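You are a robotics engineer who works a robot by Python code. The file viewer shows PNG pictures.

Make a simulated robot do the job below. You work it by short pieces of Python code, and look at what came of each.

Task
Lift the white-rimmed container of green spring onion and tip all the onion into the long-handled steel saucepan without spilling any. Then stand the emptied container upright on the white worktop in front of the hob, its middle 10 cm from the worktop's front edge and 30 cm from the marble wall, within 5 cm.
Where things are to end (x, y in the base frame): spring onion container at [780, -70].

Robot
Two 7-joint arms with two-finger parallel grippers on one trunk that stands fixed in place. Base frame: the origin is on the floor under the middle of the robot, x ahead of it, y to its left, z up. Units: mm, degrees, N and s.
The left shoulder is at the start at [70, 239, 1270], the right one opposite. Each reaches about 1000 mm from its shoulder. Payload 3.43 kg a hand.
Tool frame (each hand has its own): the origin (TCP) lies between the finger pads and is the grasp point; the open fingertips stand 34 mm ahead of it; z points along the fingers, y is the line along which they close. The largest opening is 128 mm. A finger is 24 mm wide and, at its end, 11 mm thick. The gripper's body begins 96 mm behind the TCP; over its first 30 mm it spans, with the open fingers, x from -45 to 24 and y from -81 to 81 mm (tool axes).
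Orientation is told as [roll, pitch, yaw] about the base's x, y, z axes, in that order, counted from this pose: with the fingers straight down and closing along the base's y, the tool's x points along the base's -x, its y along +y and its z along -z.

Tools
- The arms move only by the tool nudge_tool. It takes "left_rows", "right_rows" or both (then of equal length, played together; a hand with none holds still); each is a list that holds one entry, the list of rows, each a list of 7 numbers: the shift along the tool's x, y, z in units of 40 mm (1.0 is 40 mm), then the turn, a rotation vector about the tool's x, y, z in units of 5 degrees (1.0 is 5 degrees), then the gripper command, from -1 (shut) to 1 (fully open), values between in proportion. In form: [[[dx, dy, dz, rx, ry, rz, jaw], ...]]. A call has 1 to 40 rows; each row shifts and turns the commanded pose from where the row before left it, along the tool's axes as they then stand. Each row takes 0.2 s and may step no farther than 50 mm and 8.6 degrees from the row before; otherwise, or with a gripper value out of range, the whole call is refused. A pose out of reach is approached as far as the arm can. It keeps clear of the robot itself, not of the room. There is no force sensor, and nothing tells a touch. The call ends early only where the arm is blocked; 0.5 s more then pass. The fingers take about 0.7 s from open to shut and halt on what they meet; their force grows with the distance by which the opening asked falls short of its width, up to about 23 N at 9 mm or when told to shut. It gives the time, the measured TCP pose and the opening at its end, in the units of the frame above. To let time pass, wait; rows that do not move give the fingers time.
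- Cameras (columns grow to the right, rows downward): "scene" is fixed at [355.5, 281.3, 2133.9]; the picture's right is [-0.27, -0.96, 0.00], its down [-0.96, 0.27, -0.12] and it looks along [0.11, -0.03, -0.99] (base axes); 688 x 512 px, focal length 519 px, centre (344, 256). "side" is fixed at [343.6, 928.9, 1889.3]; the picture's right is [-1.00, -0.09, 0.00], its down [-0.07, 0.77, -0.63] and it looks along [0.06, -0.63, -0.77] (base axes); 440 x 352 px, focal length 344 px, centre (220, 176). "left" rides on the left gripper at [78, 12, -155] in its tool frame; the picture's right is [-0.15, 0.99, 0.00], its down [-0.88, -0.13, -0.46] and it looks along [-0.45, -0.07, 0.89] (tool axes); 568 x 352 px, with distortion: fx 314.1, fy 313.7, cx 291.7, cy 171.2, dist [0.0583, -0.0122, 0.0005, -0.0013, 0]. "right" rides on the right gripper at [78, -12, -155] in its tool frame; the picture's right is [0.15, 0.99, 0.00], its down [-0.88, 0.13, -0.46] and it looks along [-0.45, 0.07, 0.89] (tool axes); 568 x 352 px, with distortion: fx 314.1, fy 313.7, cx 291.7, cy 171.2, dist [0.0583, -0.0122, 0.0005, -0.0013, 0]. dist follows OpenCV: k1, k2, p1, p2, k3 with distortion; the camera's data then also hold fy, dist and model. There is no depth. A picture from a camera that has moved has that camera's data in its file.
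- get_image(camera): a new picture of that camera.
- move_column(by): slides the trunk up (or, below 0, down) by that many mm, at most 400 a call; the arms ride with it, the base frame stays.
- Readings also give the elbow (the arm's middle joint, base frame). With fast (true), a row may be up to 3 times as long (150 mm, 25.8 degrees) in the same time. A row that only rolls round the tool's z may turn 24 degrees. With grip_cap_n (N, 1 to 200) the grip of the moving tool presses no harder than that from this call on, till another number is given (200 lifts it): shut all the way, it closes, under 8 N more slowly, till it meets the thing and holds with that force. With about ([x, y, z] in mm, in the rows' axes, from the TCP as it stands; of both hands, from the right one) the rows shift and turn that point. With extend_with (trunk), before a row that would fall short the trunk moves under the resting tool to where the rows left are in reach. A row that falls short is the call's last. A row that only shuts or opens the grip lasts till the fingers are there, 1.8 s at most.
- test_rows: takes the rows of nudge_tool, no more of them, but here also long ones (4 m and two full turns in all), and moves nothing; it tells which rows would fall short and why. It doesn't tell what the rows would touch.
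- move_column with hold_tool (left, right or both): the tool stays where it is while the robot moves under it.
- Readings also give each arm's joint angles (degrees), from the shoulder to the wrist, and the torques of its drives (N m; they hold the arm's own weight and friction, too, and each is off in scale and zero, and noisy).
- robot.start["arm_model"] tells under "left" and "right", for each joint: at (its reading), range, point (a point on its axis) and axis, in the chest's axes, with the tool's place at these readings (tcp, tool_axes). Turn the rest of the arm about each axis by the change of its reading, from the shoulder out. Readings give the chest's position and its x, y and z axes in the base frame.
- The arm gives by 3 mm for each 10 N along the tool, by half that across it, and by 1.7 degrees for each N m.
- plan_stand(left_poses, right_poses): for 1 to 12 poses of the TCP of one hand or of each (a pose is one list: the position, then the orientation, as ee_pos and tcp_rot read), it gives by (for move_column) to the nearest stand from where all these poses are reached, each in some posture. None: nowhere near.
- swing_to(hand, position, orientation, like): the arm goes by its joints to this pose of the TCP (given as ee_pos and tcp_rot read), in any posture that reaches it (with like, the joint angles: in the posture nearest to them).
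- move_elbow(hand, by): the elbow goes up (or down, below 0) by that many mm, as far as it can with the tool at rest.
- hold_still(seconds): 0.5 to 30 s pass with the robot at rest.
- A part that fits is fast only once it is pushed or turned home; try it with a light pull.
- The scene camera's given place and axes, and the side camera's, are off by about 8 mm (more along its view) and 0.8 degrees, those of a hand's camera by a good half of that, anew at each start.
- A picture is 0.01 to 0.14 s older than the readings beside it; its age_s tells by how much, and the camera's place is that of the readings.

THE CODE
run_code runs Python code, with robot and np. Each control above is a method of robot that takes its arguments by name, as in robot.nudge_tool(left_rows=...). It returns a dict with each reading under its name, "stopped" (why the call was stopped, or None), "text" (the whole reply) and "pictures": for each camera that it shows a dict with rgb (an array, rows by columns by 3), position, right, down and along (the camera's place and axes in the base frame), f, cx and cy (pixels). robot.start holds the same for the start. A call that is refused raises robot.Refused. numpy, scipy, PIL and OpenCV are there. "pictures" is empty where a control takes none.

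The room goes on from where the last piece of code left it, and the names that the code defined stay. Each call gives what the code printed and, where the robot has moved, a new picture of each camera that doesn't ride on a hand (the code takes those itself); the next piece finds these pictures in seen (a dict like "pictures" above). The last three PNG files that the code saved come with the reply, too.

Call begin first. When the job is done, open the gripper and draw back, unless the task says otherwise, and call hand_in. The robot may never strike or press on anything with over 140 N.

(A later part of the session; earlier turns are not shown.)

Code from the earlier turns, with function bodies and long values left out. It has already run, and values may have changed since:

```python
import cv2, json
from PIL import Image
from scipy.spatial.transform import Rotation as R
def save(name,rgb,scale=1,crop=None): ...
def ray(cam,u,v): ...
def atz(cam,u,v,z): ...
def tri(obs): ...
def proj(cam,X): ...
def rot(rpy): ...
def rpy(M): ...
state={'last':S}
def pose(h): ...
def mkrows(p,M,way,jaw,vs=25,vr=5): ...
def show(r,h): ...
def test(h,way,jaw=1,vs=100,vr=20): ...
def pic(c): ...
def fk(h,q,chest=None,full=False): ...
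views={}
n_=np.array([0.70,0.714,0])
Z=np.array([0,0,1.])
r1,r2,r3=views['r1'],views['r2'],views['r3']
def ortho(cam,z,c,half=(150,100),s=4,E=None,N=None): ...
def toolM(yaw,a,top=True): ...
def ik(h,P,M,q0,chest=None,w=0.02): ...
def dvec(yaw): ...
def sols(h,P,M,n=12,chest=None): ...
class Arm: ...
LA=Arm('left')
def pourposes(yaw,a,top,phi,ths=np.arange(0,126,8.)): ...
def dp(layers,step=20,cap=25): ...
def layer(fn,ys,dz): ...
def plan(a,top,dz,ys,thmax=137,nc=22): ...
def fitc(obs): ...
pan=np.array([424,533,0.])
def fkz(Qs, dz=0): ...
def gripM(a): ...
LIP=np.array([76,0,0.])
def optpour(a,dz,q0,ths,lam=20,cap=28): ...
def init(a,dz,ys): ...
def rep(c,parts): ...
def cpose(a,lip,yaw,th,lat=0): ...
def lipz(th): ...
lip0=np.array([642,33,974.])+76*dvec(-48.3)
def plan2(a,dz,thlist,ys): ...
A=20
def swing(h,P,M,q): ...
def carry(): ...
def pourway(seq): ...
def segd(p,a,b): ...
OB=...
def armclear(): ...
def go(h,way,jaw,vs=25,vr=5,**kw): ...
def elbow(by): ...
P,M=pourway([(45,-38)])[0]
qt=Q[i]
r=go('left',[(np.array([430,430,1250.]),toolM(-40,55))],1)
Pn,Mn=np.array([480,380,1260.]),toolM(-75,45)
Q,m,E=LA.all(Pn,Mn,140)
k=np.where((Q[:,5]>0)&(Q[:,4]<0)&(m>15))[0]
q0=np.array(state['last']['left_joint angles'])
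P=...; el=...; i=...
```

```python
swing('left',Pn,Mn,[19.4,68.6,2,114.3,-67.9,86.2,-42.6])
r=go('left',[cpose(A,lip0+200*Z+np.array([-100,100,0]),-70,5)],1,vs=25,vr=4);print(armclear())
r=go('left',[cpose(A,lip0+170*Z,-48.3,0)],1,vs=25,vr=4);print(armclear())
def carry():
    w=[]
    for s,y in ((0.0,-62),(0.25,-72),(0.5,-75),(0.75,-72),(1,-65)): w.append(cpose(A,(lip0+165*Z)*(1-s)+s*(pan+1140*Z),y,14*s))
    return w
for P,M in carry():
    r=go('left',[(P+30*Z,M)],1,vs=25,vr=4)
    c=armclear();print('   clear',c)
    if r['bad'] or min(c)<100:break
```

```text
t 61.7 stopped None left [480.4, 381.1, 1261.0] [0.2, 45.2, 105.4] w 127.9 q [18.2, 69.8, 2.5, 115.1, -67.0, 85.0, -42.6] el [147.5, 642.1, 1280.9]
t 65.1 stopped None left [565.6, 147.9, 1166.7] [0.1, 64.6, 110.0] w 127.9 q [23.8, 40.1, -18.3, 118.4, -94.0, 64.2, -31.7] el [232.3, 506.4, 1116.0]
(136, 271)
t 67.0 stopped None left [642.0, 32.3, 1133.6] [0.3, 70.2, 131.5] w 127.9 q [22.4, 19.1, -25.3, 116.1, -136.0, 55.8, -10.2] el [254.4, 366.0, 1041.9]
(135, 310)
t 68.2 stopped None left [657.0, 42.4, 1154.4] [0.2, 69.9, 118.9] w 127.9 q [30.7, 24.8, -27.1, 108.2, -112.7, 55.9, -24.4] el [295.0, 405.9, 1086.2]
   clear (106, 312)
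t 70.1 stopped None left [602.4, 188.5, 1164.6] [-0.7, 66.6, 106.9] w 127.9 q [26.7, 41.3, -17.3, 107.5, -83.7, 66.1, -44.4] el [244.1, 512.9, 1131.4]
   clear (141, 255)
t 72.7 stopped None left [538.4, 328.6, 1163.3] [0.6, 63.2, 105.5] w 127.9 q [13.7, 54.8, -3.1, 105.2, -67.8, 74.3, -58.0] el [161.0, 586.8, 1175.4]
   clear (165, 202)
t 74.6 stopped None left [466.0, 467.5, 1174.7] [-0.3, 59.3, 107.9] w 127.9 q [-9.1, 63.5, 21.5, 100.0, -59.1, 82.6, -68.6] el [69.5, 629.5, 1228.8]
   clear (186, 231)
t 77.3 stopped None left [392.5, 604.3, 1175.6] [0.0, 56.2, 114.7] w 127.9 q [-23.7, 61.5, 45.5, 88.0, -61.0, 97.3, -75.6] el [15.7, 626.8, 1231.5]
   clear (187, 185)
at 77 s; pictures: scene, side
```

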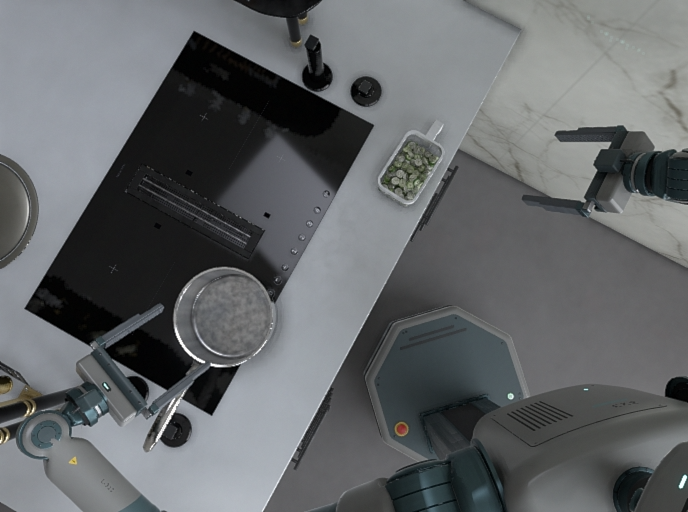

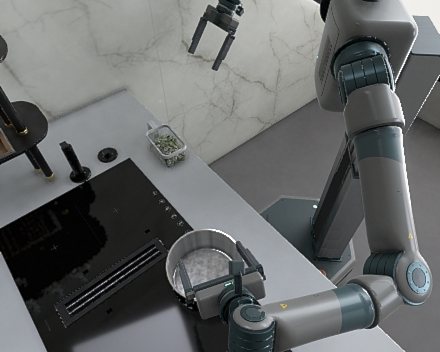

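```python
seq2=[(20,-48),(35,-45),(50,-45),(65,-48),(80,-52),(92,-58),(104,-64),(114,-68),(124,-72),(134,-75),(142,-75)]
for (th,y),(P,M) in zip(seq2,pourway(seq2)):
    print(th,y,end=' ')
    r=go('left',[(P+20*Z,M)],1,vs=25,vr=4)
    c=armclear();print('   clear',c)
    if r['bad'] or min(c)<100:break
```

```text
20 -48 t 78.9 stopped None left [374.5, 587.5, 1158.5] [0.2, 49.9, 132.2] w 127.9 q [-32.5, 52.8, 56.0, 104.8, -73.3, 87.3, -57.6] el [-42.8, 597.9, 1198.8]
   clear (197, 166)
35 -45 t 80.3 stopped None left [373.9, 581.2, 1139.2] [-0.5, 35.1, 134.7] w 127.9 q [-36.9, 57.0, 54.2, 112.2, -84.5, 86.1, -46.9] el [-42.3, 611.2, 1228.5]
   clear (224, 170)
50 -45 t 81.6 stopped None left [384.1, 574.9, 1125.8] [0.2, 20.1, 135.1] w 127.9 q [-39.5, 66.4, 48.1, 115.4, -91.9, 86.9, -36.6] el [-6.9, 641.8, 1279.5]
   clear (246, 183)
65 -48 t 82.8 stopped None left [393.6, 565.2, 1127.6] [-0.3, 4.8, 132.1] w 127.9 q [-40.6, 79.1, 40.8, 117.5, -95.5, 89.1, -27.7] el [49.2, 661.9, 1349.1]
   clear (284, 210)
80 -52 t 84.2 stopped None left [408.5, 550.4, 1128.4] [0.2, -10.4, 127.9] w 127.9 q [-44.8, 96.4, 33.1, 117.5, -94.8, 87.0, -19.9] el [138.0, 663.3, 1437.7]
   clear (341, 233)
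92 -58 t 85.7 stopped None left [419.9, 543.2, 1128.7] [-0.1, -21.9, 121.9] w 127.9 q [-50.5, 108.7, 30.8, 117.8, -95.8, 86.7, -16.4] el [205.9, 641.2, 1485.2]
   clear (338, 225)
104 -64 t 87.6 stopped None left [427.1, 527.6, 1125.1] [0.5, -33.6, 115.8] w 127.9 q [-54.8, 121.9, 26.6, 118.6, -96.1, 86.3, -11.5] el [283.0, 598.1, 1524.7]
   clear (312, 202)
114 -68 t 88.7 stopped None left [432.4, 512.2, 1125.5] [-0.6, -44.4, 112.7] w 127.9 q [-60.1, 131.3, 26.1, 119.2, -97.0, 89.9, -5.3] el [337.7, 551.5, 1535.0]
   clear (295, 186)
124 -72 t 89.8 stopped None left [433.2, 503.3, 1121.9] [0.0, -53.7, 107.6] w 127.9 q [-65.0, 138.8, 25.2, 119.3, -98.0, 93.4, -1.5] el [382.0, 511.8, 1522.5]
   clear (276, 170)
134 -75 SHORT 7 4.5 t: 91.0
left_ee_pos: [435.3, 496.5, 1122.8]
left_tcp_rot: [0.1, -59.7, 106.1]
left_gripper_width: 127.9
left_joint angles: [-66.0, 146.2, 21.0, 118.9, -95.7, 92.6, 1.6]
left_joint torques: [25.25, 3.8
t 91.0 stopped None left [435.3, 496.5, 1122.8] [0.1, -59.7, 106.1] w 127.9 q [-66.0, 146.2, 21.0, 118.9, -95.7, 92.6, 1.6] el [412.0, 468.7, 1529.7]
   clear (268, 163)
at 91 s; pictures: scene, side
```

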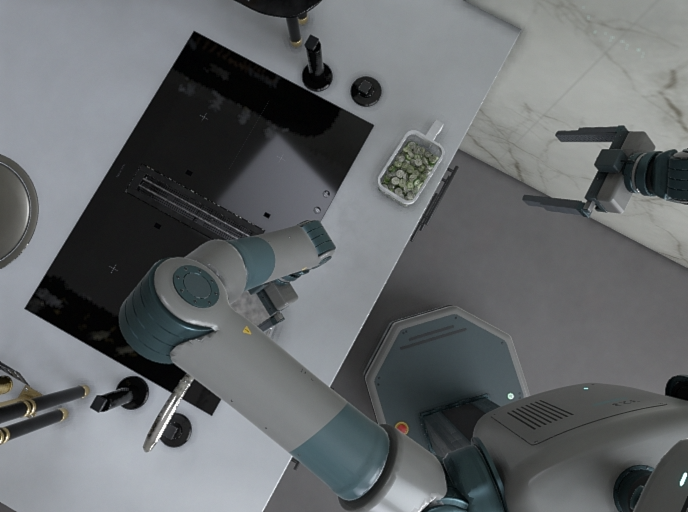

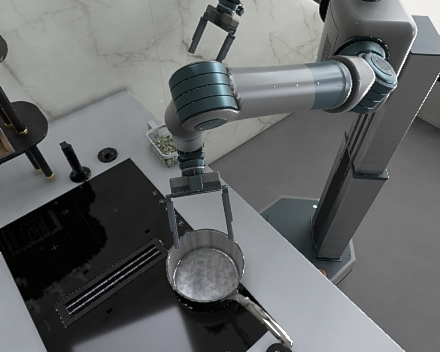

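```python
seq3=[(114,-68),(95,-58),(80,-50),(78,-20),(80,10),(84,35),(89,60),(96,80),(110,92),(125,95),(140,95),(155,95)]
for (th,y),(P,M) in zip(seq3,pourway(seq3)):
    print(th,y,end=' ')
    r=go('left',[(P+(20 if th<130 else 50)*Z,M)],1,vs=25,vr=5)
    c=armclear();print('   clear',c)
    if r['bad'] or min(c)<100:break
```

```text
114 -68 t 92.3 stopped None left [431.7, 515.9, 1122.1] [0.1, -44.2, 111.5] w 127.9 q [-58.6, 133.5, 22.4, 119.2, -96.1, 86.3, -5.8] el [347.7, 542.7, 1541.3]
   clear (291, 184)
95 -58 t 93.9 stopped None left [420.3, 538.0, 1129.9] [0.0, -24.9, 122.4] w 127.9 q [-47.1, 115.7, 22.2, 117.9, -93.1, 81.8, -13.2] el [236.1, 621.8, 1522.9]
   clear (333, 221)
80 -50 t 95.5 stopped None left [408.4, 551.5, 1126.7] [-0.1, -9.8, 130.0] w 127.9 q [-34.8, 98.7, 20.5, 117.6, -93.6, 82.9, -17.6] el [137.8, 658.3, 1451.8]
   clear (344, 231)
78 -20 t 97.5 stopped None left [396.0, 541.7, 1128.4] [0.1, -8.2, 160.1] w 127.9 q [-31.9, 95.8, 20.0, 117.2, -89.8, 85.1, 9.7] el [123.5, 666.8, 1440.8]
   clear (339, 230)
80 10 t 99.2 stopped None left [401.6, 527.8, 1129.2] [-0.1, -10.0, -170.0] w 127.9 q [-31.6, 99.1, 18.2, 114.9, -82.6, 82.2, 37.4] el [137.2, 661.2, 1452.0]
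   clear (344, 236)
84 35 t 101.1 stopped None left [408.2, 522.0, 1128.9] [0.0, -13.9, -145.1] w 127.9 q [-33.1, 100.9, 17.5, 110.6, -74.7, 79.3, 56.6] el [145.0, 660.0, 1465.7]
   clear (345, 236)
89 60 t 103.5 stopped None left [415.0, 522.8, 1128.4] [0.3, -19.2, -120.2] w 127.9 q [-30.9, 98.2, 16.7, 105.9, -68.0, 78.5, 74.0] el [132.8, 660.0, 1444.2]
   clear (329, 229)
96 80 t 104.9 stopped None left [424.5, 528.5, 1126.2] [-0.1, -25.6, -100.0] w 127.9 q [-26.9, 92.2, 16.0, 101.7, -64.2, 78.8, 87.4] el [111.2, 668.9, 1408.4]
   clear (301, 216)
110 92 t 106.2 stopped None left [423.3, 547.8, 1125.6] [-0.5, -40.2, -87.7] w 127.9 q [-25.4, 83.5, 18.6, 92.3, -55.9, 83.6, 87.6] el [80.5, 666.1, 1350.1]
   clear (245, 193)
125 95 t 108.5 stopped None left [421.0, 565.3, 1121.3] [-0.1, -55.0, -84.8] w 127.9 q [-19.5, 84.0, 5.2, 80.4, -38.5, 85.6, 74.6] el [86.9, 666.8, 1350.3]
   clear (203, 168)
140 95 t 110.6 stopped None left [419.6, 584.2, 1147.8] [1.3, -70.1, -86.2] w 127.9 q [-1.7, 76.8, -4.5, 68.0, -32.9, 100.7, 73.8] el [96.5, 655.5, 1297.7]
   clear (167, 164)
155 95 t 111.6 stopped None left [418.4, 597.5, 1139.2] [-3.1, -84.7, -81.7] w 127.9 q [9.9, 67.2, -9.5, 52.6, -30.6, 114.2, 73.9] el [130.0, 632.8, 1246.0]
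   clear (105, 114)
at 112 s; pictures: scene, side
```

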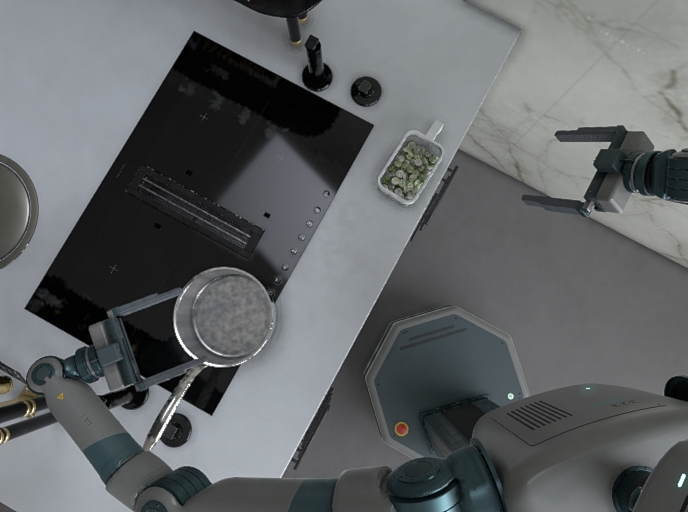

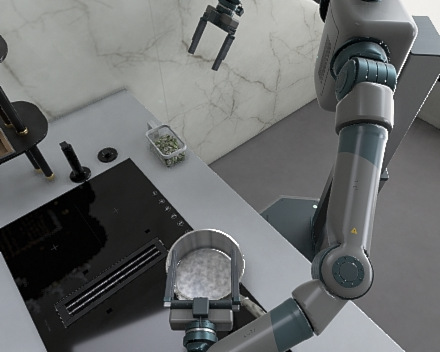

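```python
back=[(135,95),(110,92),(96,80),(84,35),(78,-20),(70,-48),(40,-45),(20,-48)]
for (th,y),(P,M) in zip(back,pourway(back)):
    r=go('left',[(P+50*Z,M)],1,vs=30,vr=6)
    c=armclear()
    if r['bad'] or min(c)<100:print('stop',c);break
else:
  for P,M in carry()[-2::-1]:
    r=go('left',[(P+60*Z,M)],1,vs=30,vr=5)
    c=armclear();print('   clear',c)
    if r['bad'] or min(c)<100:break
for a in (15,20):
  for dz in (0,70):
    P,M=cpose(a,lip0,-48.3,0);Q,m,E=LA.all(P,M,dz);print(a,dz)
    for q,mm,e in zip(Q,m,E):
        if q[1]<90 and q[5]>0 and q[2]<0 and e[2]<1180:print(q,int(mm),e,round(min(segd(o,e,P-236*M[:,2]) for o in OB)))
```

```text
t 112.8 stopped None left [420.9, 575.8, 1148.5] [0.5, -65.0, -85.7] w 127.9 q [-4.6, 79.6, -4.9, 72.0, -34.3, 95.8, 73.2] el [97.8, 659.5, 1324.6]
t 114.6 stopped None left [421.3, 549.9, 1155.6] [-0.1, -40.2, -87.7] w 127.9 q [-27.0, 82.5, 24.7, 92.8, -56.5, 87.1, 90.0] el [75.9, 666.7, 1356.0]
t 115.9 stopped None left [424.8, 528.4, 1157.5] [-0.2, -26.2, -100.1] w 127.9 q [-27.4, 90.8, 21.3, 101.9, -64.4, 83.4, 89.2] el [104.5, 667.7, 1408.0]
t 118.0 stopped None left [406.7, 521.3, 1157.0] [-0.3, -13.6, -145.1] w 127.9 q [-30.6, 99.6, 20.3, 111.3, -74.5, 84.4, 57.9] el [137.1, 660.1, 1462.6]
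t 120.4 stopped None left [398.0, 540.9, 1159.2] [0.2, -7.9, 159.8] w 127.9 q [-25.0, 94.9, 20.0, 117.5, -87.1, 91.1, 9.2] el [116.0, 665.5, 1436.6]
t 122.0 stopped None left [399.3, 562.9, 1159.9] [0.3, 0.1, 132.4] w 127.9 q [-19.5, 80.8, 26.5, 117.6, -94.5, 99.8, -24.0] el [78.9, 665.6, 1342.2]
t 123.7 stopped None left [377.8, 578.4, 1164.2] [-0.2, 29.7, 134.7] w 127.9 q [-27.8, 58.6, 53.2, 114.2, -87.8, 97.1, -40.5] el [-5.5, 618.9, 1218.8]
t 125.0 stopped None left [372.2, 588.6, 1188.1] [-0.4, 49.9, 131.9] w 127.9 q [-23.9, 50.8, 58.7, 106.1, -76.2, 96.4, -52.6] el [-13.5, 589.4, 1173.6]
t 127.4 stopped None left [468.8, 467.4, 1201.5] [0.4, 59.7, 108.4] w 127.9 q [-1.4, 58.0, 25.1, 100.6, -63.4, 91.6, -61.2] el [93.0, 609.3, 1194.6]
   clear (176, 254)
t 129.1 stopped None left [539.4, 331.3, 1197.8] [-0.7, 63.1, 104.4] w 127.9 q [16.7, 50.5, 3.0, 106.6, -71.2, 81.8, -51.9] el [179.2, 569.7, 1159.0]
   clear (162, 236)
t 131.7 stopped None left [600.5, 187.6, 1191.1] [1.0, 66.5, 108.8] w 127.9 q [27.1, 37.5, -11.5, 109.4, -86.9, 72.7, -39.6] el [253.6, 493.7, 1118.5]
   clear (128, 279)
t 133.9 stopped None left [657.0, 40.9, 1185.2] [-0.4, 69.9, 117.8] w 127.9 q [31.4, 21.1, -22.0, 110.1, -114.1, 63.4, -23.5] el [307.8, 381.9, 1080.0]
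   clear (109, 335)
15 0
[ 64.2  42.5 -96.1 111.8 158.4  24.6  90.9] 5 [ 371.7  504.9 1119. ] 79
[  69.    41.9 -102.8  111.8  151.9   26.5  100.5] 12 [ 384.2  501.9 1140.8] 93
[  73.7   40.9 -109.3  111.8  146.6   28.8  108.9] 17 [ 396.4  496.6 1162.4] 107
15 70
[ 48.3  39.9 -83.1 103.9 157.2  17.3  80.9] 6 [ 332.6  489.5 1109.7] 79
[ 52.8  40.2 -89.6 103.9 148.1  19.3  93.1] 15 [ 347.1  490.6 1128.8] 90
[ 57.4  40.  -96.1 103.9 141.2  21.8 103.1] 22 [ 361.4  489.7 1148. ] 101
[  61.8   39.4 -102.6  103.9  136.2   24.7  111.4] 27 [ 375.5  486.7 1167.1] 112
20 0
[  75.9   40.7 -109.1  112.9  161.2   27.9   97.3] 2 [ 401.1  495.5 1174.8] 122
20 70
[  37.2   37.   -64.2  105.5 -156.9   22.9   27.6] 7 [ 298.4  473.4 1061.2] 58
[ 59.3  40.  -96.  105.5 160.2  22.2  86.6] 3 [ 367.7  489.9 1158.3] 114
[  63.8   39.5 -102.4  105.5  153.2   23.9   96.9] 10 [ 381.2  487.  1178.1] 126
at 134 s; pictures: scene, side
```

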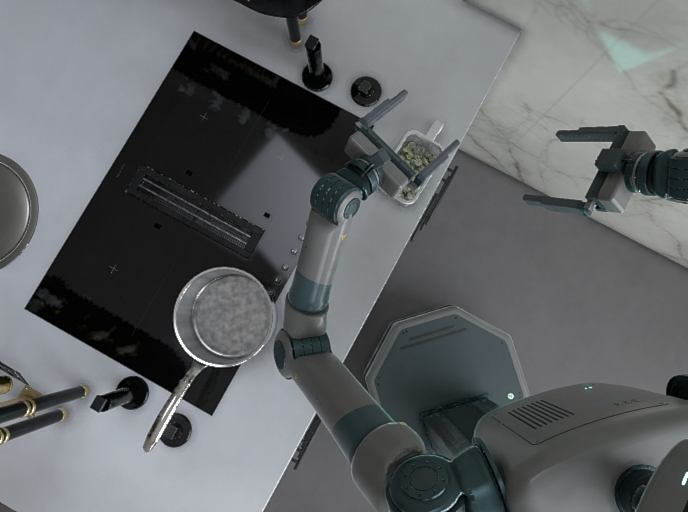

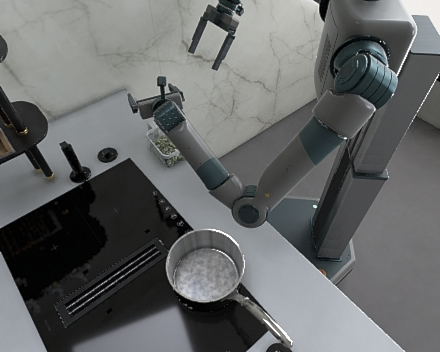

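```python
import inspect
def allsol(P,M,dz,n=72):
    old=LA.el.copy()
    Q,m,E=LA.all(P+200*Z,M,dz+200,n);return Q,m,E-200*Z
corner=np.array([924,-344,0.])
def topclear(p):
    nn=(p-corner)@n_;return np.hypot(max(0,-nn),p[2]-900)
for a in (16,20):
  for dz in (140,185):
    P,M=cpose(a,lip0,-48.3,0);Q,m,E=allsol(P,M,dz,48);print(a,dz);W=P-236*M[:,2]
    for q,mm,e in zip(Q,m,E):
        if q[1]<90 and q[5]>0 and q[4]<0 and e[2]<1180 and q[1]>-5:print(q,int(mm),e,'pan',round(min(segd(o,e,W) for o in OB)),'top',round(min(topclear(p) for p in np.linspace(e,W,10))))
```

```text
16 140
[   7.2   -3.    -2.2   94.7 -123.1   53.7  -61.4] 20 [155.4 215.9 989. ] pan 222 top 111
[   7.7    1.9   -7.9   94.7 -121.4   48.5  -57.2] 24 [158.4 248.9 989. ] pan 212 top 109
[   8.6    6.7  -13.7   94.7 -120.    43.3  -52.9] 29 [164.2 281.4 992.3] pan 200 top 108
[  10.    11.3  -19.6   94.7 -119.1   38.   -48.3] 34 [172.8 312.8 998.7] pan 184 top 108
[  11.9   15.8  -25.8   94.7 -118.8   32.7  -43.2] 38 [ 184.   342.5 1008.2] pan 167 top 111
[  14.4   20.1  -32.3   94.7 -119.6   27.4  -37.3] 43 [ 197.6  370.1 1020.6] pan 148 top 121
[  17.5   24.   -39.1   94.7 -121.9   22.1  -29.8] 42 [ 213.4  395.1 1035.6] pan 129 top 127
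[  21.1   27.6  -46.4   94.7 -127.2   17.1  -19.6] 36 [ 231.2  417.  1053.1] pan 112 top 127
[  25.4   30.7  -54.2   94.7 -138.4   12.6   -3.4] 25 [ 250.5  435.5 1072.7] pan 100 top 127
[  30.3   33.3  -62.5   94.7 -161.3    9.5   24.3] 2 [ 271.2  450.3 1094. ] pan 95 top 127
16 185
[   6.9   -2.9   -2.    87.4 -117.9   50.   -69.8] 20 [ 153.3  216.4 1033.5] pan 222 top 127
[   7.3    1.6   -7.9   87.4 -115.4   44.9  -66.3] 24 [ 156.   247.1 1033.5] pan 214 top 127
[   8.2    6.1  -13.9   87.4 -113.1   39.7  -62.8] 29 [ 161.5  277.4 1036.3] pan 202 top 127
[   9.6   10.5  -20.1   87.4 -111.1   34.4  -59.3] 33 [ 169.8  306.5 1041.9] pan 189 top 127
[  11.4   14.7  -26.4   87.4 -109.5   29.   -55.5] 37 [ 180.6  334.2 1050.2] pan 175 top 127
[  13.8   18.7  -33.    87.4 -108.4   23.6  -51.3] 41 [ 193.8  359.9 1061.1] pan 159 top 127
[  16.7   22.4  -40.    87.4 -108.2   18.2  -46.3] 45 [ 209.2  383.1 1074.3] pan 144 top 127
[  20.1   25.7  -47.3   87.4 -110.2   12.8  -39.2] 48 [ 226.6  403.5 1089.6] pan 132 top 127
[  24.2   28.6  -55.1   87.4 -118.6    7.5  -25.7] 45 [ 245.5  420.7 1106.9] pan 124 top 127
[  28.7   30.9  -63.3   87.4 -160.3    3.4   21. ] 3 [ 265.8  434.4 1125.7] pan 120 top 127
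20 140
[   8.    -3.3   -2.5   96.4 -129.1   56.9  -56.4] 19 [160.8 213.2 990.3] pan 226 top 120
[   8.4    1.6   -8.2   96.4 -127.6   52.1  -51.7] 24 [164.  246.7 990.2] pan 215 top 116
[   9.4    6.4  -13.9   96.4 -126.4   47.2  -46.8] 29 [169.9 279.7 993.5] pan 202 top 113
[  10.8   11.2  -19.7   96.4 -125.8   42.2  -41.7] 34 [ 178.7  311.6 1000.1] pan 185 top 112
[  12.8   15.7  -25.8   96.4 -125.9   37.2  -36. ] 38 [ 190.   341.8 1009.8] pan 167 top 112
[  15.3   20.   -32.3   96.4 -126.9   32.3  -29.6] 37 [ 203.6  369.8 1022.5] pan 148 top 123
[  18.4   24.1  -39.1   96.4 -129.2   27.4  -22. ] 34 [ 219.5  395.2 1038.1] pan 128 top 138
[  22.1   27.7  -46.4   96.4 -133.6   22.8  -12.4] 30 [ 237.1  417.5 1056.1] pan 112 top 143
[  26.5   30.8  -54.1   96.4 -141.4   18.6    0.5] 22 [ 256.4  436.3 1076.4] pan 100 top 143
[  31.4   33.4  -62.4   96.4 -154.3   15.3   18.5] 9 [ 276.9  451.3 1098.5] pan 98 top 143
20 185
[   7.4   -3.2   -2.3   89.4 -124.7   52.7  -63.9] 19 [ 156.8  213.8 1034.4] pan 227 top 140
[   7.8    1.4   -8.1   89.4 -122.7   47.8  -59.7] 24 [ 159.7  245.2 1034.3] pan 217 top 139
[   8.7    6.   -14.1   89.4 -121.    42.9  -55.4] 28 [ 165.4  276.1 1037.1] pan 205 top 140
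[  10.1   10.4  -20.1   89.4 -119.7   37.8  -50.9] 33 [ 173.8  305.9 1042.8] pan 191 top 143
[  12.    14.7  -26.4   89.4 -119.    32.7  -45.9] 37 [ 184.8  334.1 1051.4] pan 176 top 143
[  14.4   18.8  -33.    89.4 -119.2   27.7  -40.3] 41 [ 198.2  360.3 1062.6] pan 160 top 143
[  17.4   22.5  -39.9   89.4 -120.6   22.6  -33.5] 43 [ 213.8  384.  1076.3] pan 145 top 143
[  20.9   25.9  -47.2   89.4 -124.5   17.7  -24.4] 39 [ 231.2  404.8 1092.3] pan 133 top 143
[  25.    28.8  -55.    89.4 -133.    13.1  -10.6] 30 [ 250.2  422.4 1110.2] pan 126 top 143
[  29.6   31.2  -63.2   89.4 -151.6    9.5   13.1] 12 [ 270.5  436.4 1129.8] pan 124 top 143
at 134 s; pictures: none, as the robot has not moved
```

```python
A=17;YW=-48.3;d0=dvec(YW);s0=np.cross(Z,d0)
Pg,Mg=cpose(A,lip0,YW,0)
def allclear():
    s=state['last'];P,M=pose('left');el=np.array(s['left_elbow']);W=P-236*M[:,2]
    return armclear()+(round(min(topclear(p) for p in np.linspace(el,W,10))),)
r=go('left',[(Pg+150*Z-20*d0,Mg)],1);print(allclear())
r=elbow(1010-r['left_elbow'][2]);print(allclear())
for dzz in (100,55):
    r=go('left',[(Pg+dzz*Z-50*d0,Mg)],1,vs=15);c=allclear();print(c)
    if r['bad'] or min(c)<95:break
views['l4']=pic('left');save('a.png',views['l4']['rgb'],2)
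```

```text
t 135.3 stopped None left [627.8, 49.4, 1112.1] [-1.1, 73.1, 130.6] w 127.9 q [15.8, 17.7, -20.0, 116.8, -132.9, 53.0, -18.5] el [212.5, 359.9, 1020.2]
(156, 273, 120)
t 136.0 stopped None left [626.9, 48.4, 1112.7] [-0.8, 73.0, 130.9] w 127.9 q [15.0, 15.2, -17.5, 116.8, -132.5, 55.4, -21.2] el [208.3, 341.8, 1015.8]
(168, 274, 116)
t 137.3 stopped None left [610.2, 71.0, 1062.3] [0.4, 73.2, 132.1] w 127.9 q [9.3, 18.3, -17.2, 114.3, -127.4, 48.5, -27.9] el [165.9, 362.4, 1010.7]
(162, 224, 114)
t 138.6 stopped None left [608.6, 70.1, 1016.4] [0.4, 73.2, 132.0] w 127.9 q [7.2, 18.5, -18.8, 109.2, -124.1, 42.7, -34.4] el [153.5, 363.6, 1008.7]
(158, 204, 114)
at 139 s; pictures: scene, side, a.png
```

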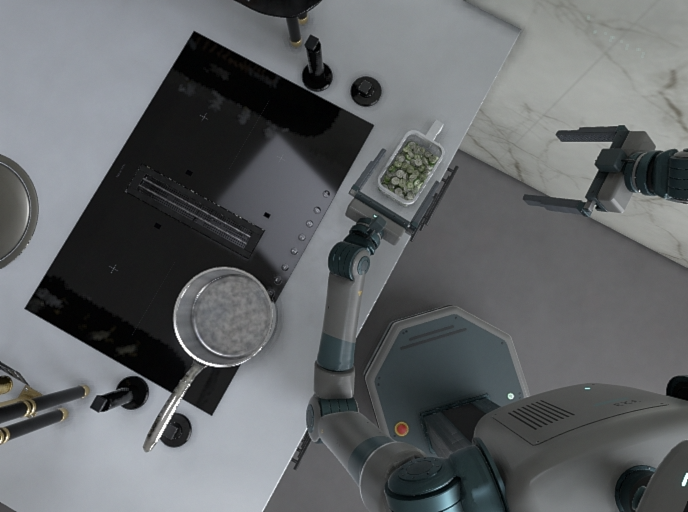

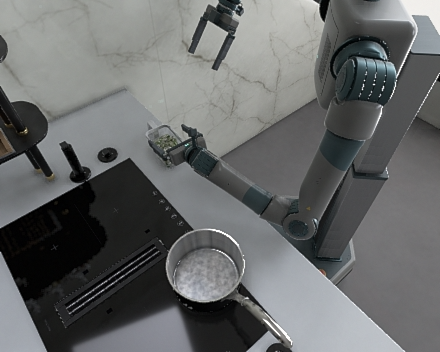

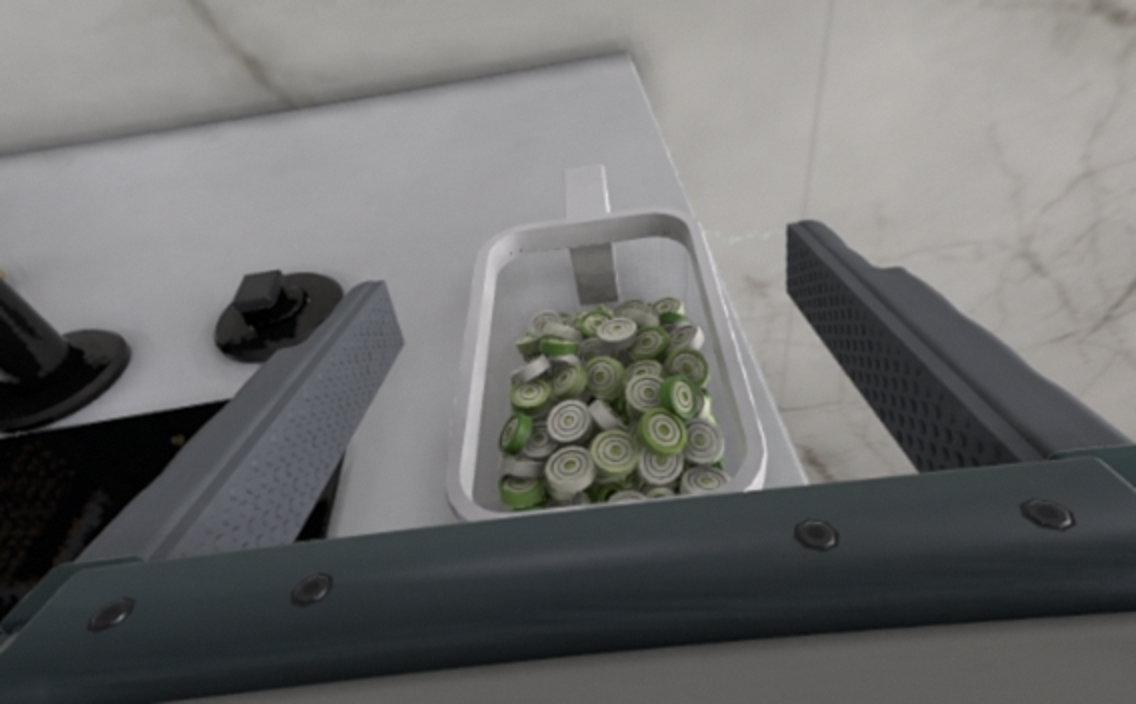

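```python
l4=views['l4'];P,M=pose('left')
tips=np.array([[12,-64,34],[-12,-64,34],[12,64,34],[-12,64,34.]])
print(proj(l4,P+tips@M.T)*2+.5,'seen (385,281),(403,343),(788,224),(786,290)')
def rimpts(hl=79,hw=49,rr=20,z=0):
    pts=[]
    for cx,cy,a0 in((hl-rr,hw-rr,0),(-hl+rr,hw-rr,90),(-hl+rr,-hw+rr,180),(hl-rr,-hw+rr,270)):
        for a in np.radians(np.linspace(a0,a0+90,6)):pts.append([cx+rr*np.cos(a),cy+rr*np.sin(a),z])
    return np.array(pts+[pts[0]])
def overlay(cam,curves,s=2,crop=None):
    im=np.array(Image.fromarray(cam['rgb']).resize((cam['rgb'].shape[1]*s,cam['rgb'].shape[0]*s),Image.BICUBIC))
    for X in curves:
        uv=(proj(cam,X)+.5)*s-.5
        cv2.polylines(im,[(uv*16).astype(np.int32)],False,(255,0,255),1,cv2.LINE_AA,4)
    if crop:im=im[crop[1]*s:crop[3]*s,crop[0]*s:crop[2]*s]
    return im
HND=np.array([[79,10,0],[126,10,0],[126,-10,0],[79,-10,0.]])
Cc=R.from_euler('z',YW,degrees=True).as_matrix();cc=np.array([642,33,974.])
cur=[cc+rimpts()@Cc.T,cc+HND@Cc.T]
save('a.png',overlay(l4,cur,4,(180,60,420,280)))
save('b.png',overlay(r3,cur,4,(160,130,400,260)))
```

```text
[[381.1 291.1]
 [402.1 356.3]
 [785.  234.2]
 [785.  305.1]] seen (385,281),(403,343),(788,224),(786,290)
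at 139 s; pictures: a.png, b.png
```

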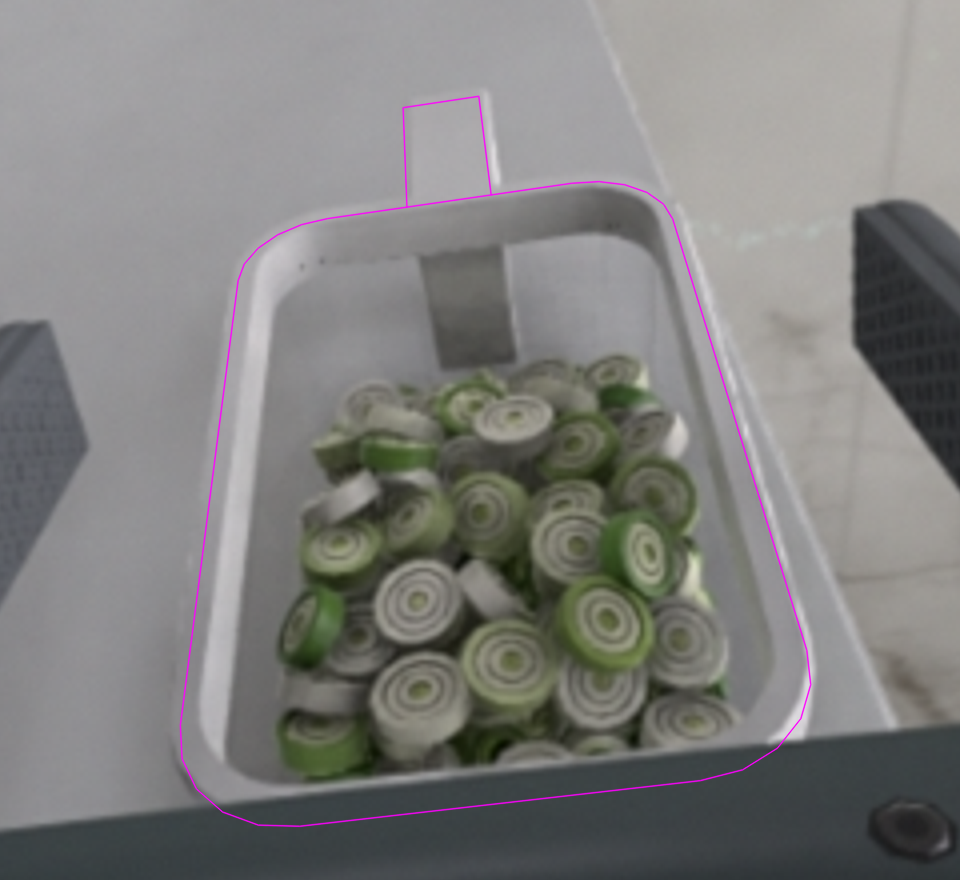

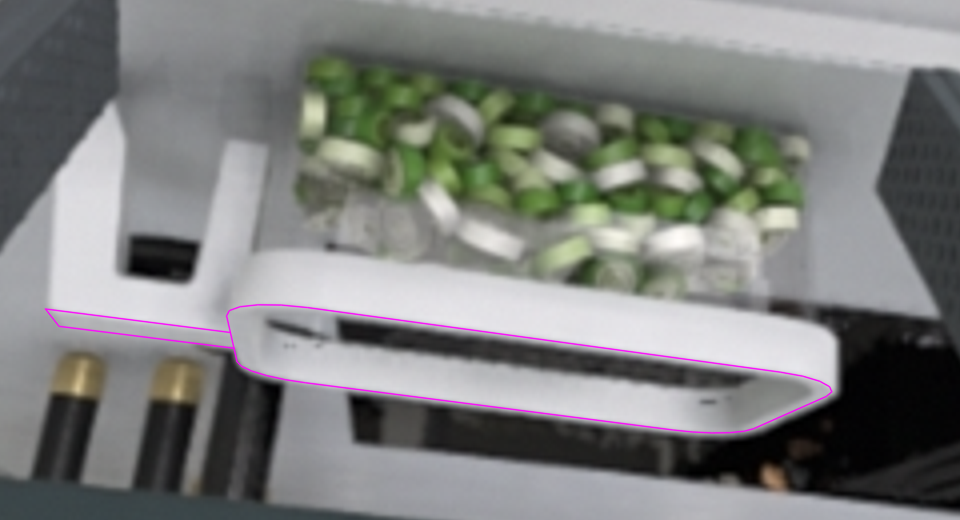

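```python
Pgr=Pg-2*d0-1*Z-0.5*s0
r=go('left',[(Pgr-25*d0+12*Z,Mg),(Pgr,Mg)],1,vs=10);print(allclear())
views['l5']=pic('left')
if not r['bad'] and min(allclear())>90:
    rows=[[0,0,0,0,0,0,j] for j in (0.8,0.68,0.58,0.5,0.4,0.2,-1,-1,-1)]
    r=robot.nudge_tool(left_rows=[rows]);state['last']=r;show(r,'left');print(r['left_joint torques'])
views['l6']=pic('left');views['r6']=pic('right')
save('a.png',overlay(views['l5'],cur,2));save('b.png',overlay(views['l6'],cur,2));save('c.png',views['r6']['rgb'],2)
```

```text
t 140.6 stopped None left [639.8, 35.3, 960.6] [-0.8, 72.7, 130.7] w 127.9 q [10.6, 14.7, -23.4, 96.2, -120.9, 35.8, -43.2] el [175.9, 334.4, 1003.9]
(173, 231, 110)
t 143.2 stopped None left [640.6, 34.6, 961.0] [-0.6, 72.6, 131.1] w 103.0 q [10.6, 14.6, -23.3, 96.4, -121.4, 36.2, -42.7] el [175.9, 334.4, 1003.9]
[16.12, 2.07, 5.07, 9.26, 0.38, -0.65, -0.02]
at 143 s; pictures: scene, side, a.png, b.png, c.png
```

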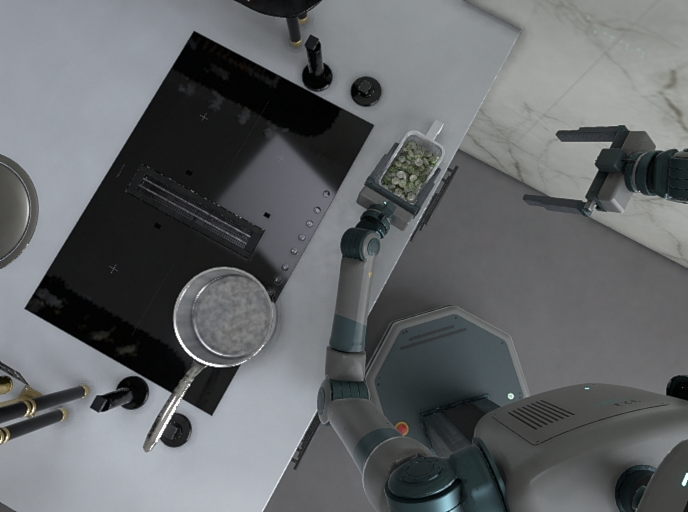

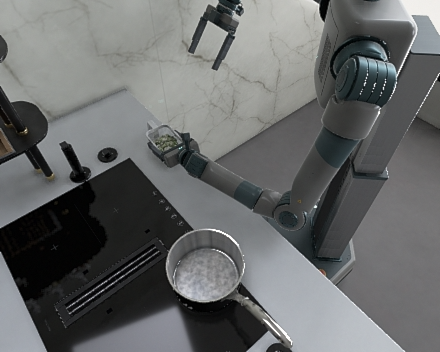

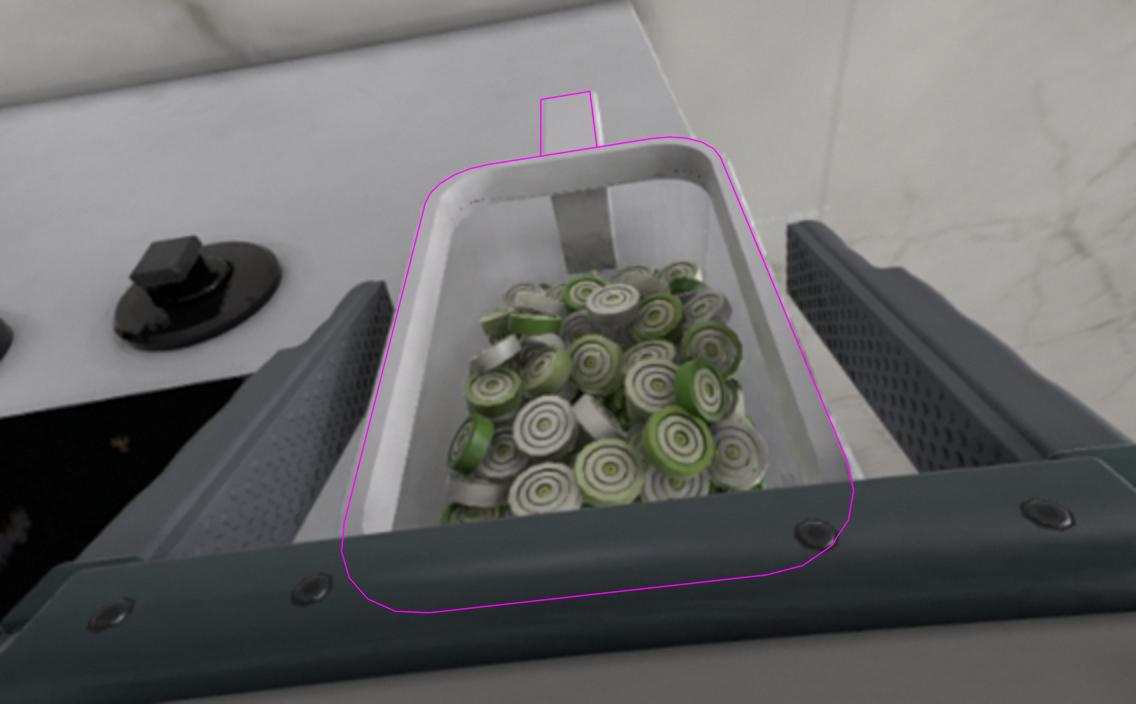

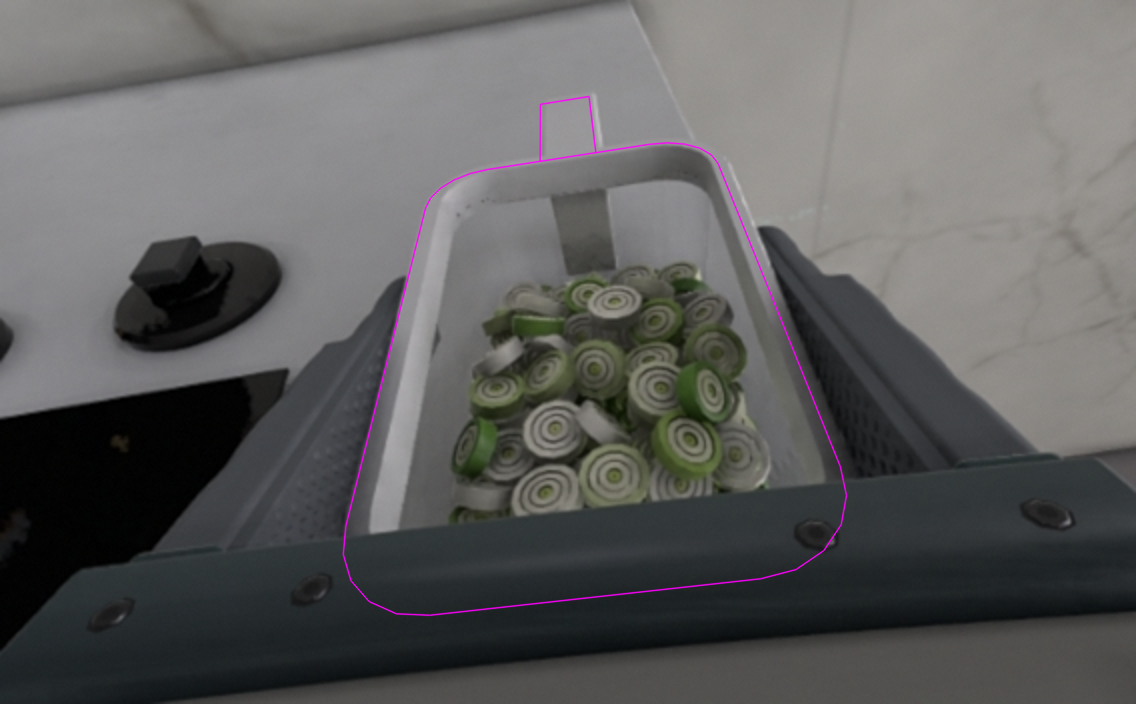

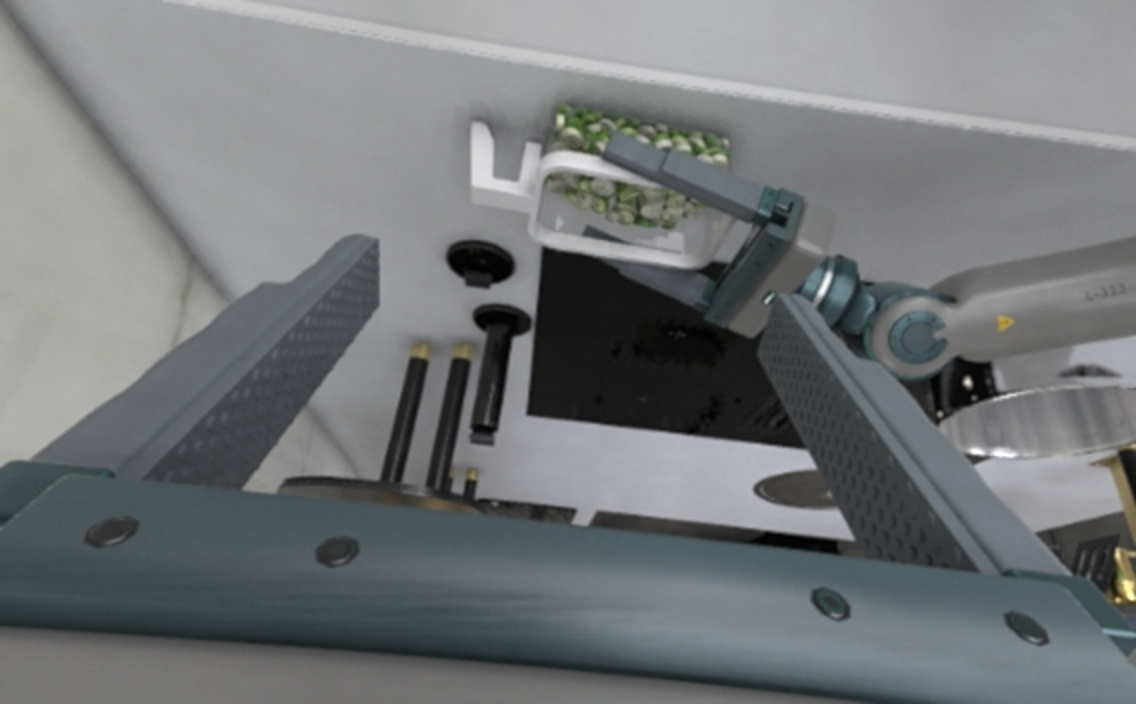

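```python
Ph,Mh=pose('left')
# container in tool frame
Cin=Mh.T@Cc; cin=Mh.T@(cc-Ph)
def contpose():
    P,M=pose('left');return P+M@cin,M@Cin
def curves():
    c,C=contpose();return [c+rimpts()@C.T,c+HND@C.T]
r=go('left',[(Ph+8*Z,Mh)],-1,vs=4)
r=go('left',[(Ph+38*Z,Mh)],-1,vs=8)
r=robot.hold_still(seconds=1.0);state['last']=r;show(r,'left');print(r['left_joint torques'])
views['l7']=pic('left');views['r7']=pic('right')
save('a.png',overlay(views['l7'],curves(),2));save('c.png',overlay(views['r7'],curves(),5,(220,30,440,180)))
```

```text
t 144.1 stopped None left [640.0, 34.7, 967.6] [-0.4, 72.5, 131.1] w 103.0 q [10.7, 14.5, -22.9, 97.6, -122.6, 37.3, -41.1] el [178.0, 334.0, 1003.3]
t 145.2 stopped None left [641.7, 34.0, 999.4] [-0.5, 72.5, 131.1] w 103.0 q [11.4, 14.2, -21.6, 101.9, -126.5, 41.3, -35.8] el [183.4, 335.3, 1004.3]
t 146.2 stopped None left [641.7, 34.1, 999.1] [-0.5, 72.5, 131.0] w 103.0 q [11.4, 14.2, -21.6, 101.8, -126.4, 41.3, -35.9] el [183.4, 335.3, 1004.3]
[18.79, 1.32, 6.29, 10.29, 0.49, -1.22, -0.07]
at 146 s; pictures: scene, side, a.png, c.png
```

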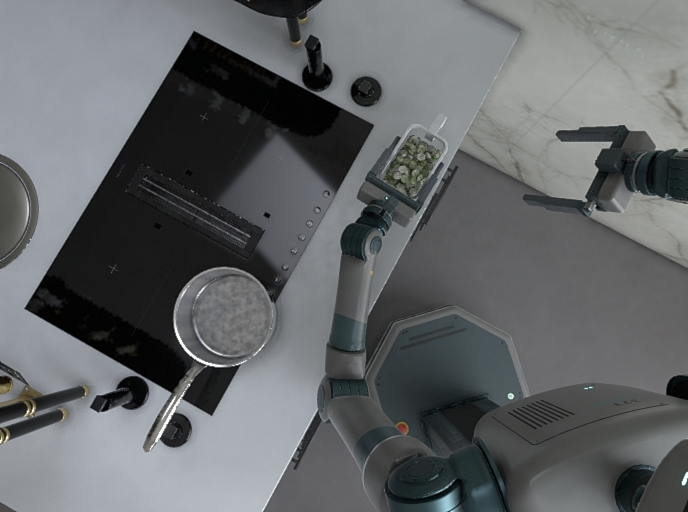

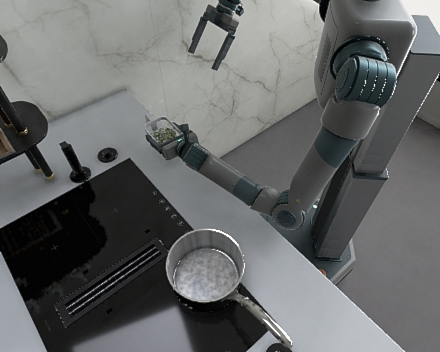

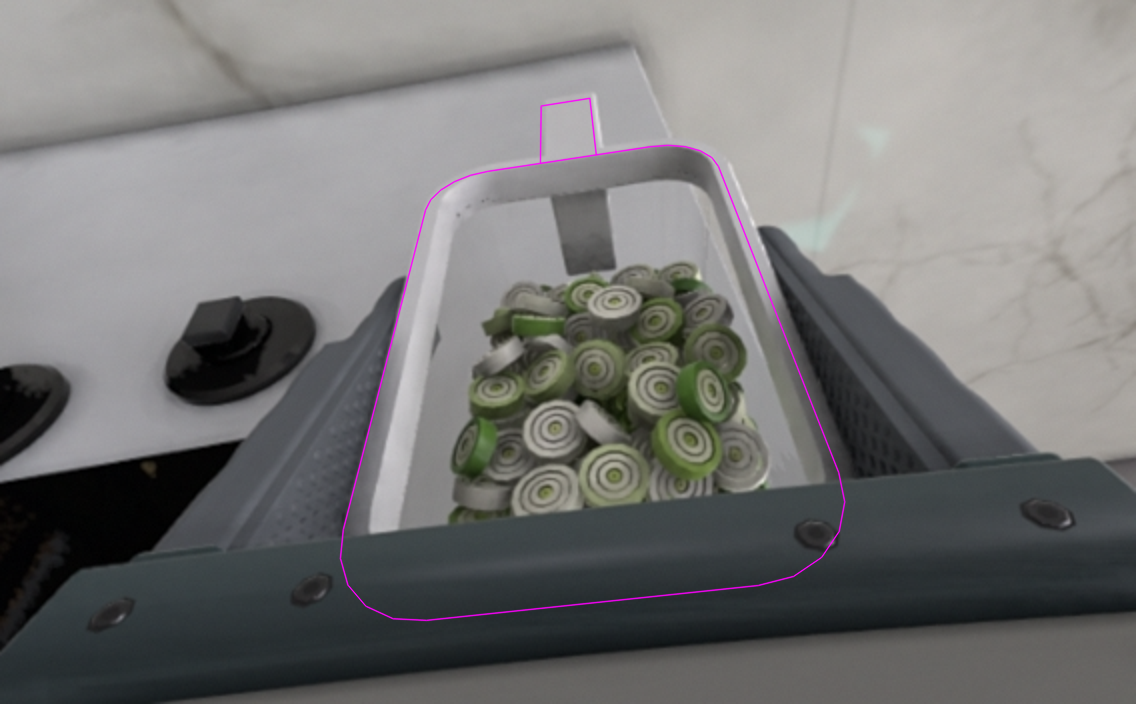

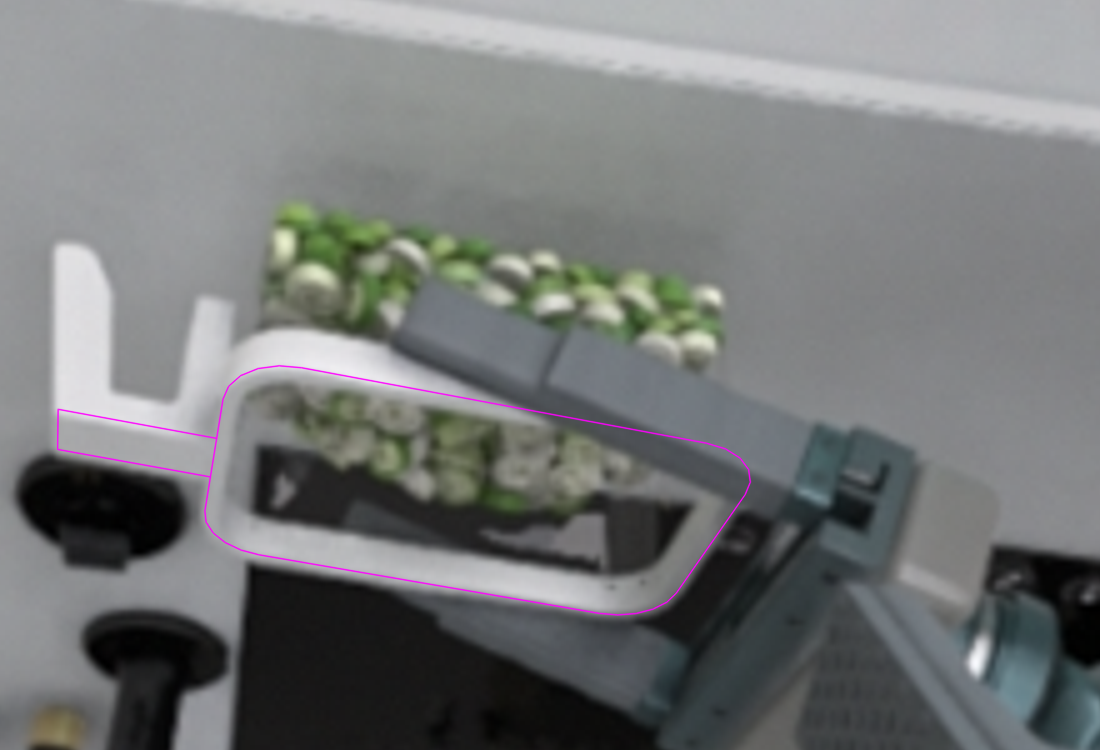

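```python
def cp(lip,yaw,th):
    C=(R.from_euler('z',yaw,degrees=True)*R.from_euler('y',th,degrees=True)).as_matrix()
    M=C@Cin.T;return np.array(lip,float)-C@LIP-M@cin,M
def boxd(X,lo,hi): return np.linalg.norm(np.maximum(0,np.maximum(np.array(lo)-X,X-np.array(hi))),axis=1).min()
def loadclear(P,M):
    Xt=(OB-P)@M;Xc=(Xt-cin)@Cin
    return [round(boxd(Xc,(-80,-51,-76),(80,51,0))),round(boxd(Xc,(79,-11,-66),(129,11,0))),round(boxd(Xt,(-13,-75,-96),(13,75,34))),round(boxd(Xt,(-45,-85,-170),(24,85,-96))),round(boxd(Xt,(50,-15,-195),(105,40,-145)))]
def lipz(th): return np.interp(th,[0,14,25,35,50,65,80,95,120,150],[1160,1140,1105,1083,1060,1047,1035,1028,1028,1035])
def lipoff(th): return np.interp(th,[0,60,90,120],[-10,-8,0,8])
def pp(th,y,dz=0): return cp(pan+(lipz(th)+dz)*Z+lipoff(th)*dvec(y),y,th)
for th,y in [(14,-50),(25,-47),(35,-45),(43,-45),(50,-45),(58,-46),(65,-48),(80,-52),(92,-58),(104,-64),(114,-68),(124,-72),(135,-75)]:
    print(th,loadclear(*pp(th,y)))
def gosm(way,jaw=-1,vs=14,vr=2.5):
    # eased motion through way points, one call
    p,M=pose('left');pts=[(p,M)]+[(np.array(a,float),b) for a,b in way]
    seg=[max(np.linalg.norm(b[0]-a[0])/vs,np.degrees(R.from_matrix(a[1].T@b[1]).magnitude())/vr,1e-3) for a,b in zip(pts[:-1],pts[1:])]
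    T=np.r_[0,np.cumsum(seg)];n=int(np.ceil(T[-1]))+2;assert n<=40,n
    v=np.minimum(1,np.minimum(np.arange(1,n+1),np.arange(n,0,-1))/3.);t=np.cumsum(v)/v.sum()*T[-1]
    from scipy.spatial.transform import Slerp
    Ms=Slerp(T,R.from_matrix([q[1] for q in pts]))(np.minimum(t,T[-1])).as_matrix()
    Ps=np.stack([np.interp(t,T,[q[0][i] for q in pts]) for i in range(3)],1)
    r=go('left',list(zip(Ps,Ms)),jaw,vs=49,vr=8.5);print('   clear',allclear(),loadclear(*pose('left')));return r
def mid(s,y,th,z): 
    p=lip0*(1-s)+s*pan;p[2]=z;return cp(p,y,th)
r=gosm([mid(0,-48.3,0,1080),mid(0.05,-56,0,1165)])
if not r['bad'] and min(allclear())>100: r=gosm([mid(0.25,-70,0,1175)])
save('a.png',overlay(pic('left'),curves(),2))
```

```text
14 [42, 94, 106, 90, 195]
25 [37, 76, 83, 92, 199]
35 [30, 62, 71, 104, 209]
43 [23, 54, 68, 117, 220]
50 [18, 48, 64, 127, 229]
58 [16, 43, 66, 144, 244]
65 [16, 40, 67, 159, 256]
80 [15, 38, 69, 190, 229]
92 [23, 39, 68, 180, 201]
104 [37, 36, 68, 165, 179]
114 [50, 30, 66, 150, 163]
124 [57, 31, 65, 133, 150]
135 [58, 42, 63, 117, 138]
t 149.5 stopped None left [634.3, 70.7, 1153.3] [-1.0, 72.8, 123.2] w 103.0 q [21.3, 20.6, -16.4, 115.4, -118.9, 59.7, -24.7] el [246.1, 384.8, 1041.3]
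   clear (125, 280, 141) [328, 489, 339, 265, 339]
t 152.6 stopped None left [597.6, 187.6, 1160.4] [-0.1, 72.7, 110.2] w 103.0 q [19.8, 34.2, -7.2, 108.6, -86.0, 68.3, -46.4] el [222.2, 475.6, 1083.8]
   clear (115, 227, 184) [218, 373, 247, 188, 277]
at 153 s; pictures: scene, side, a.png
```

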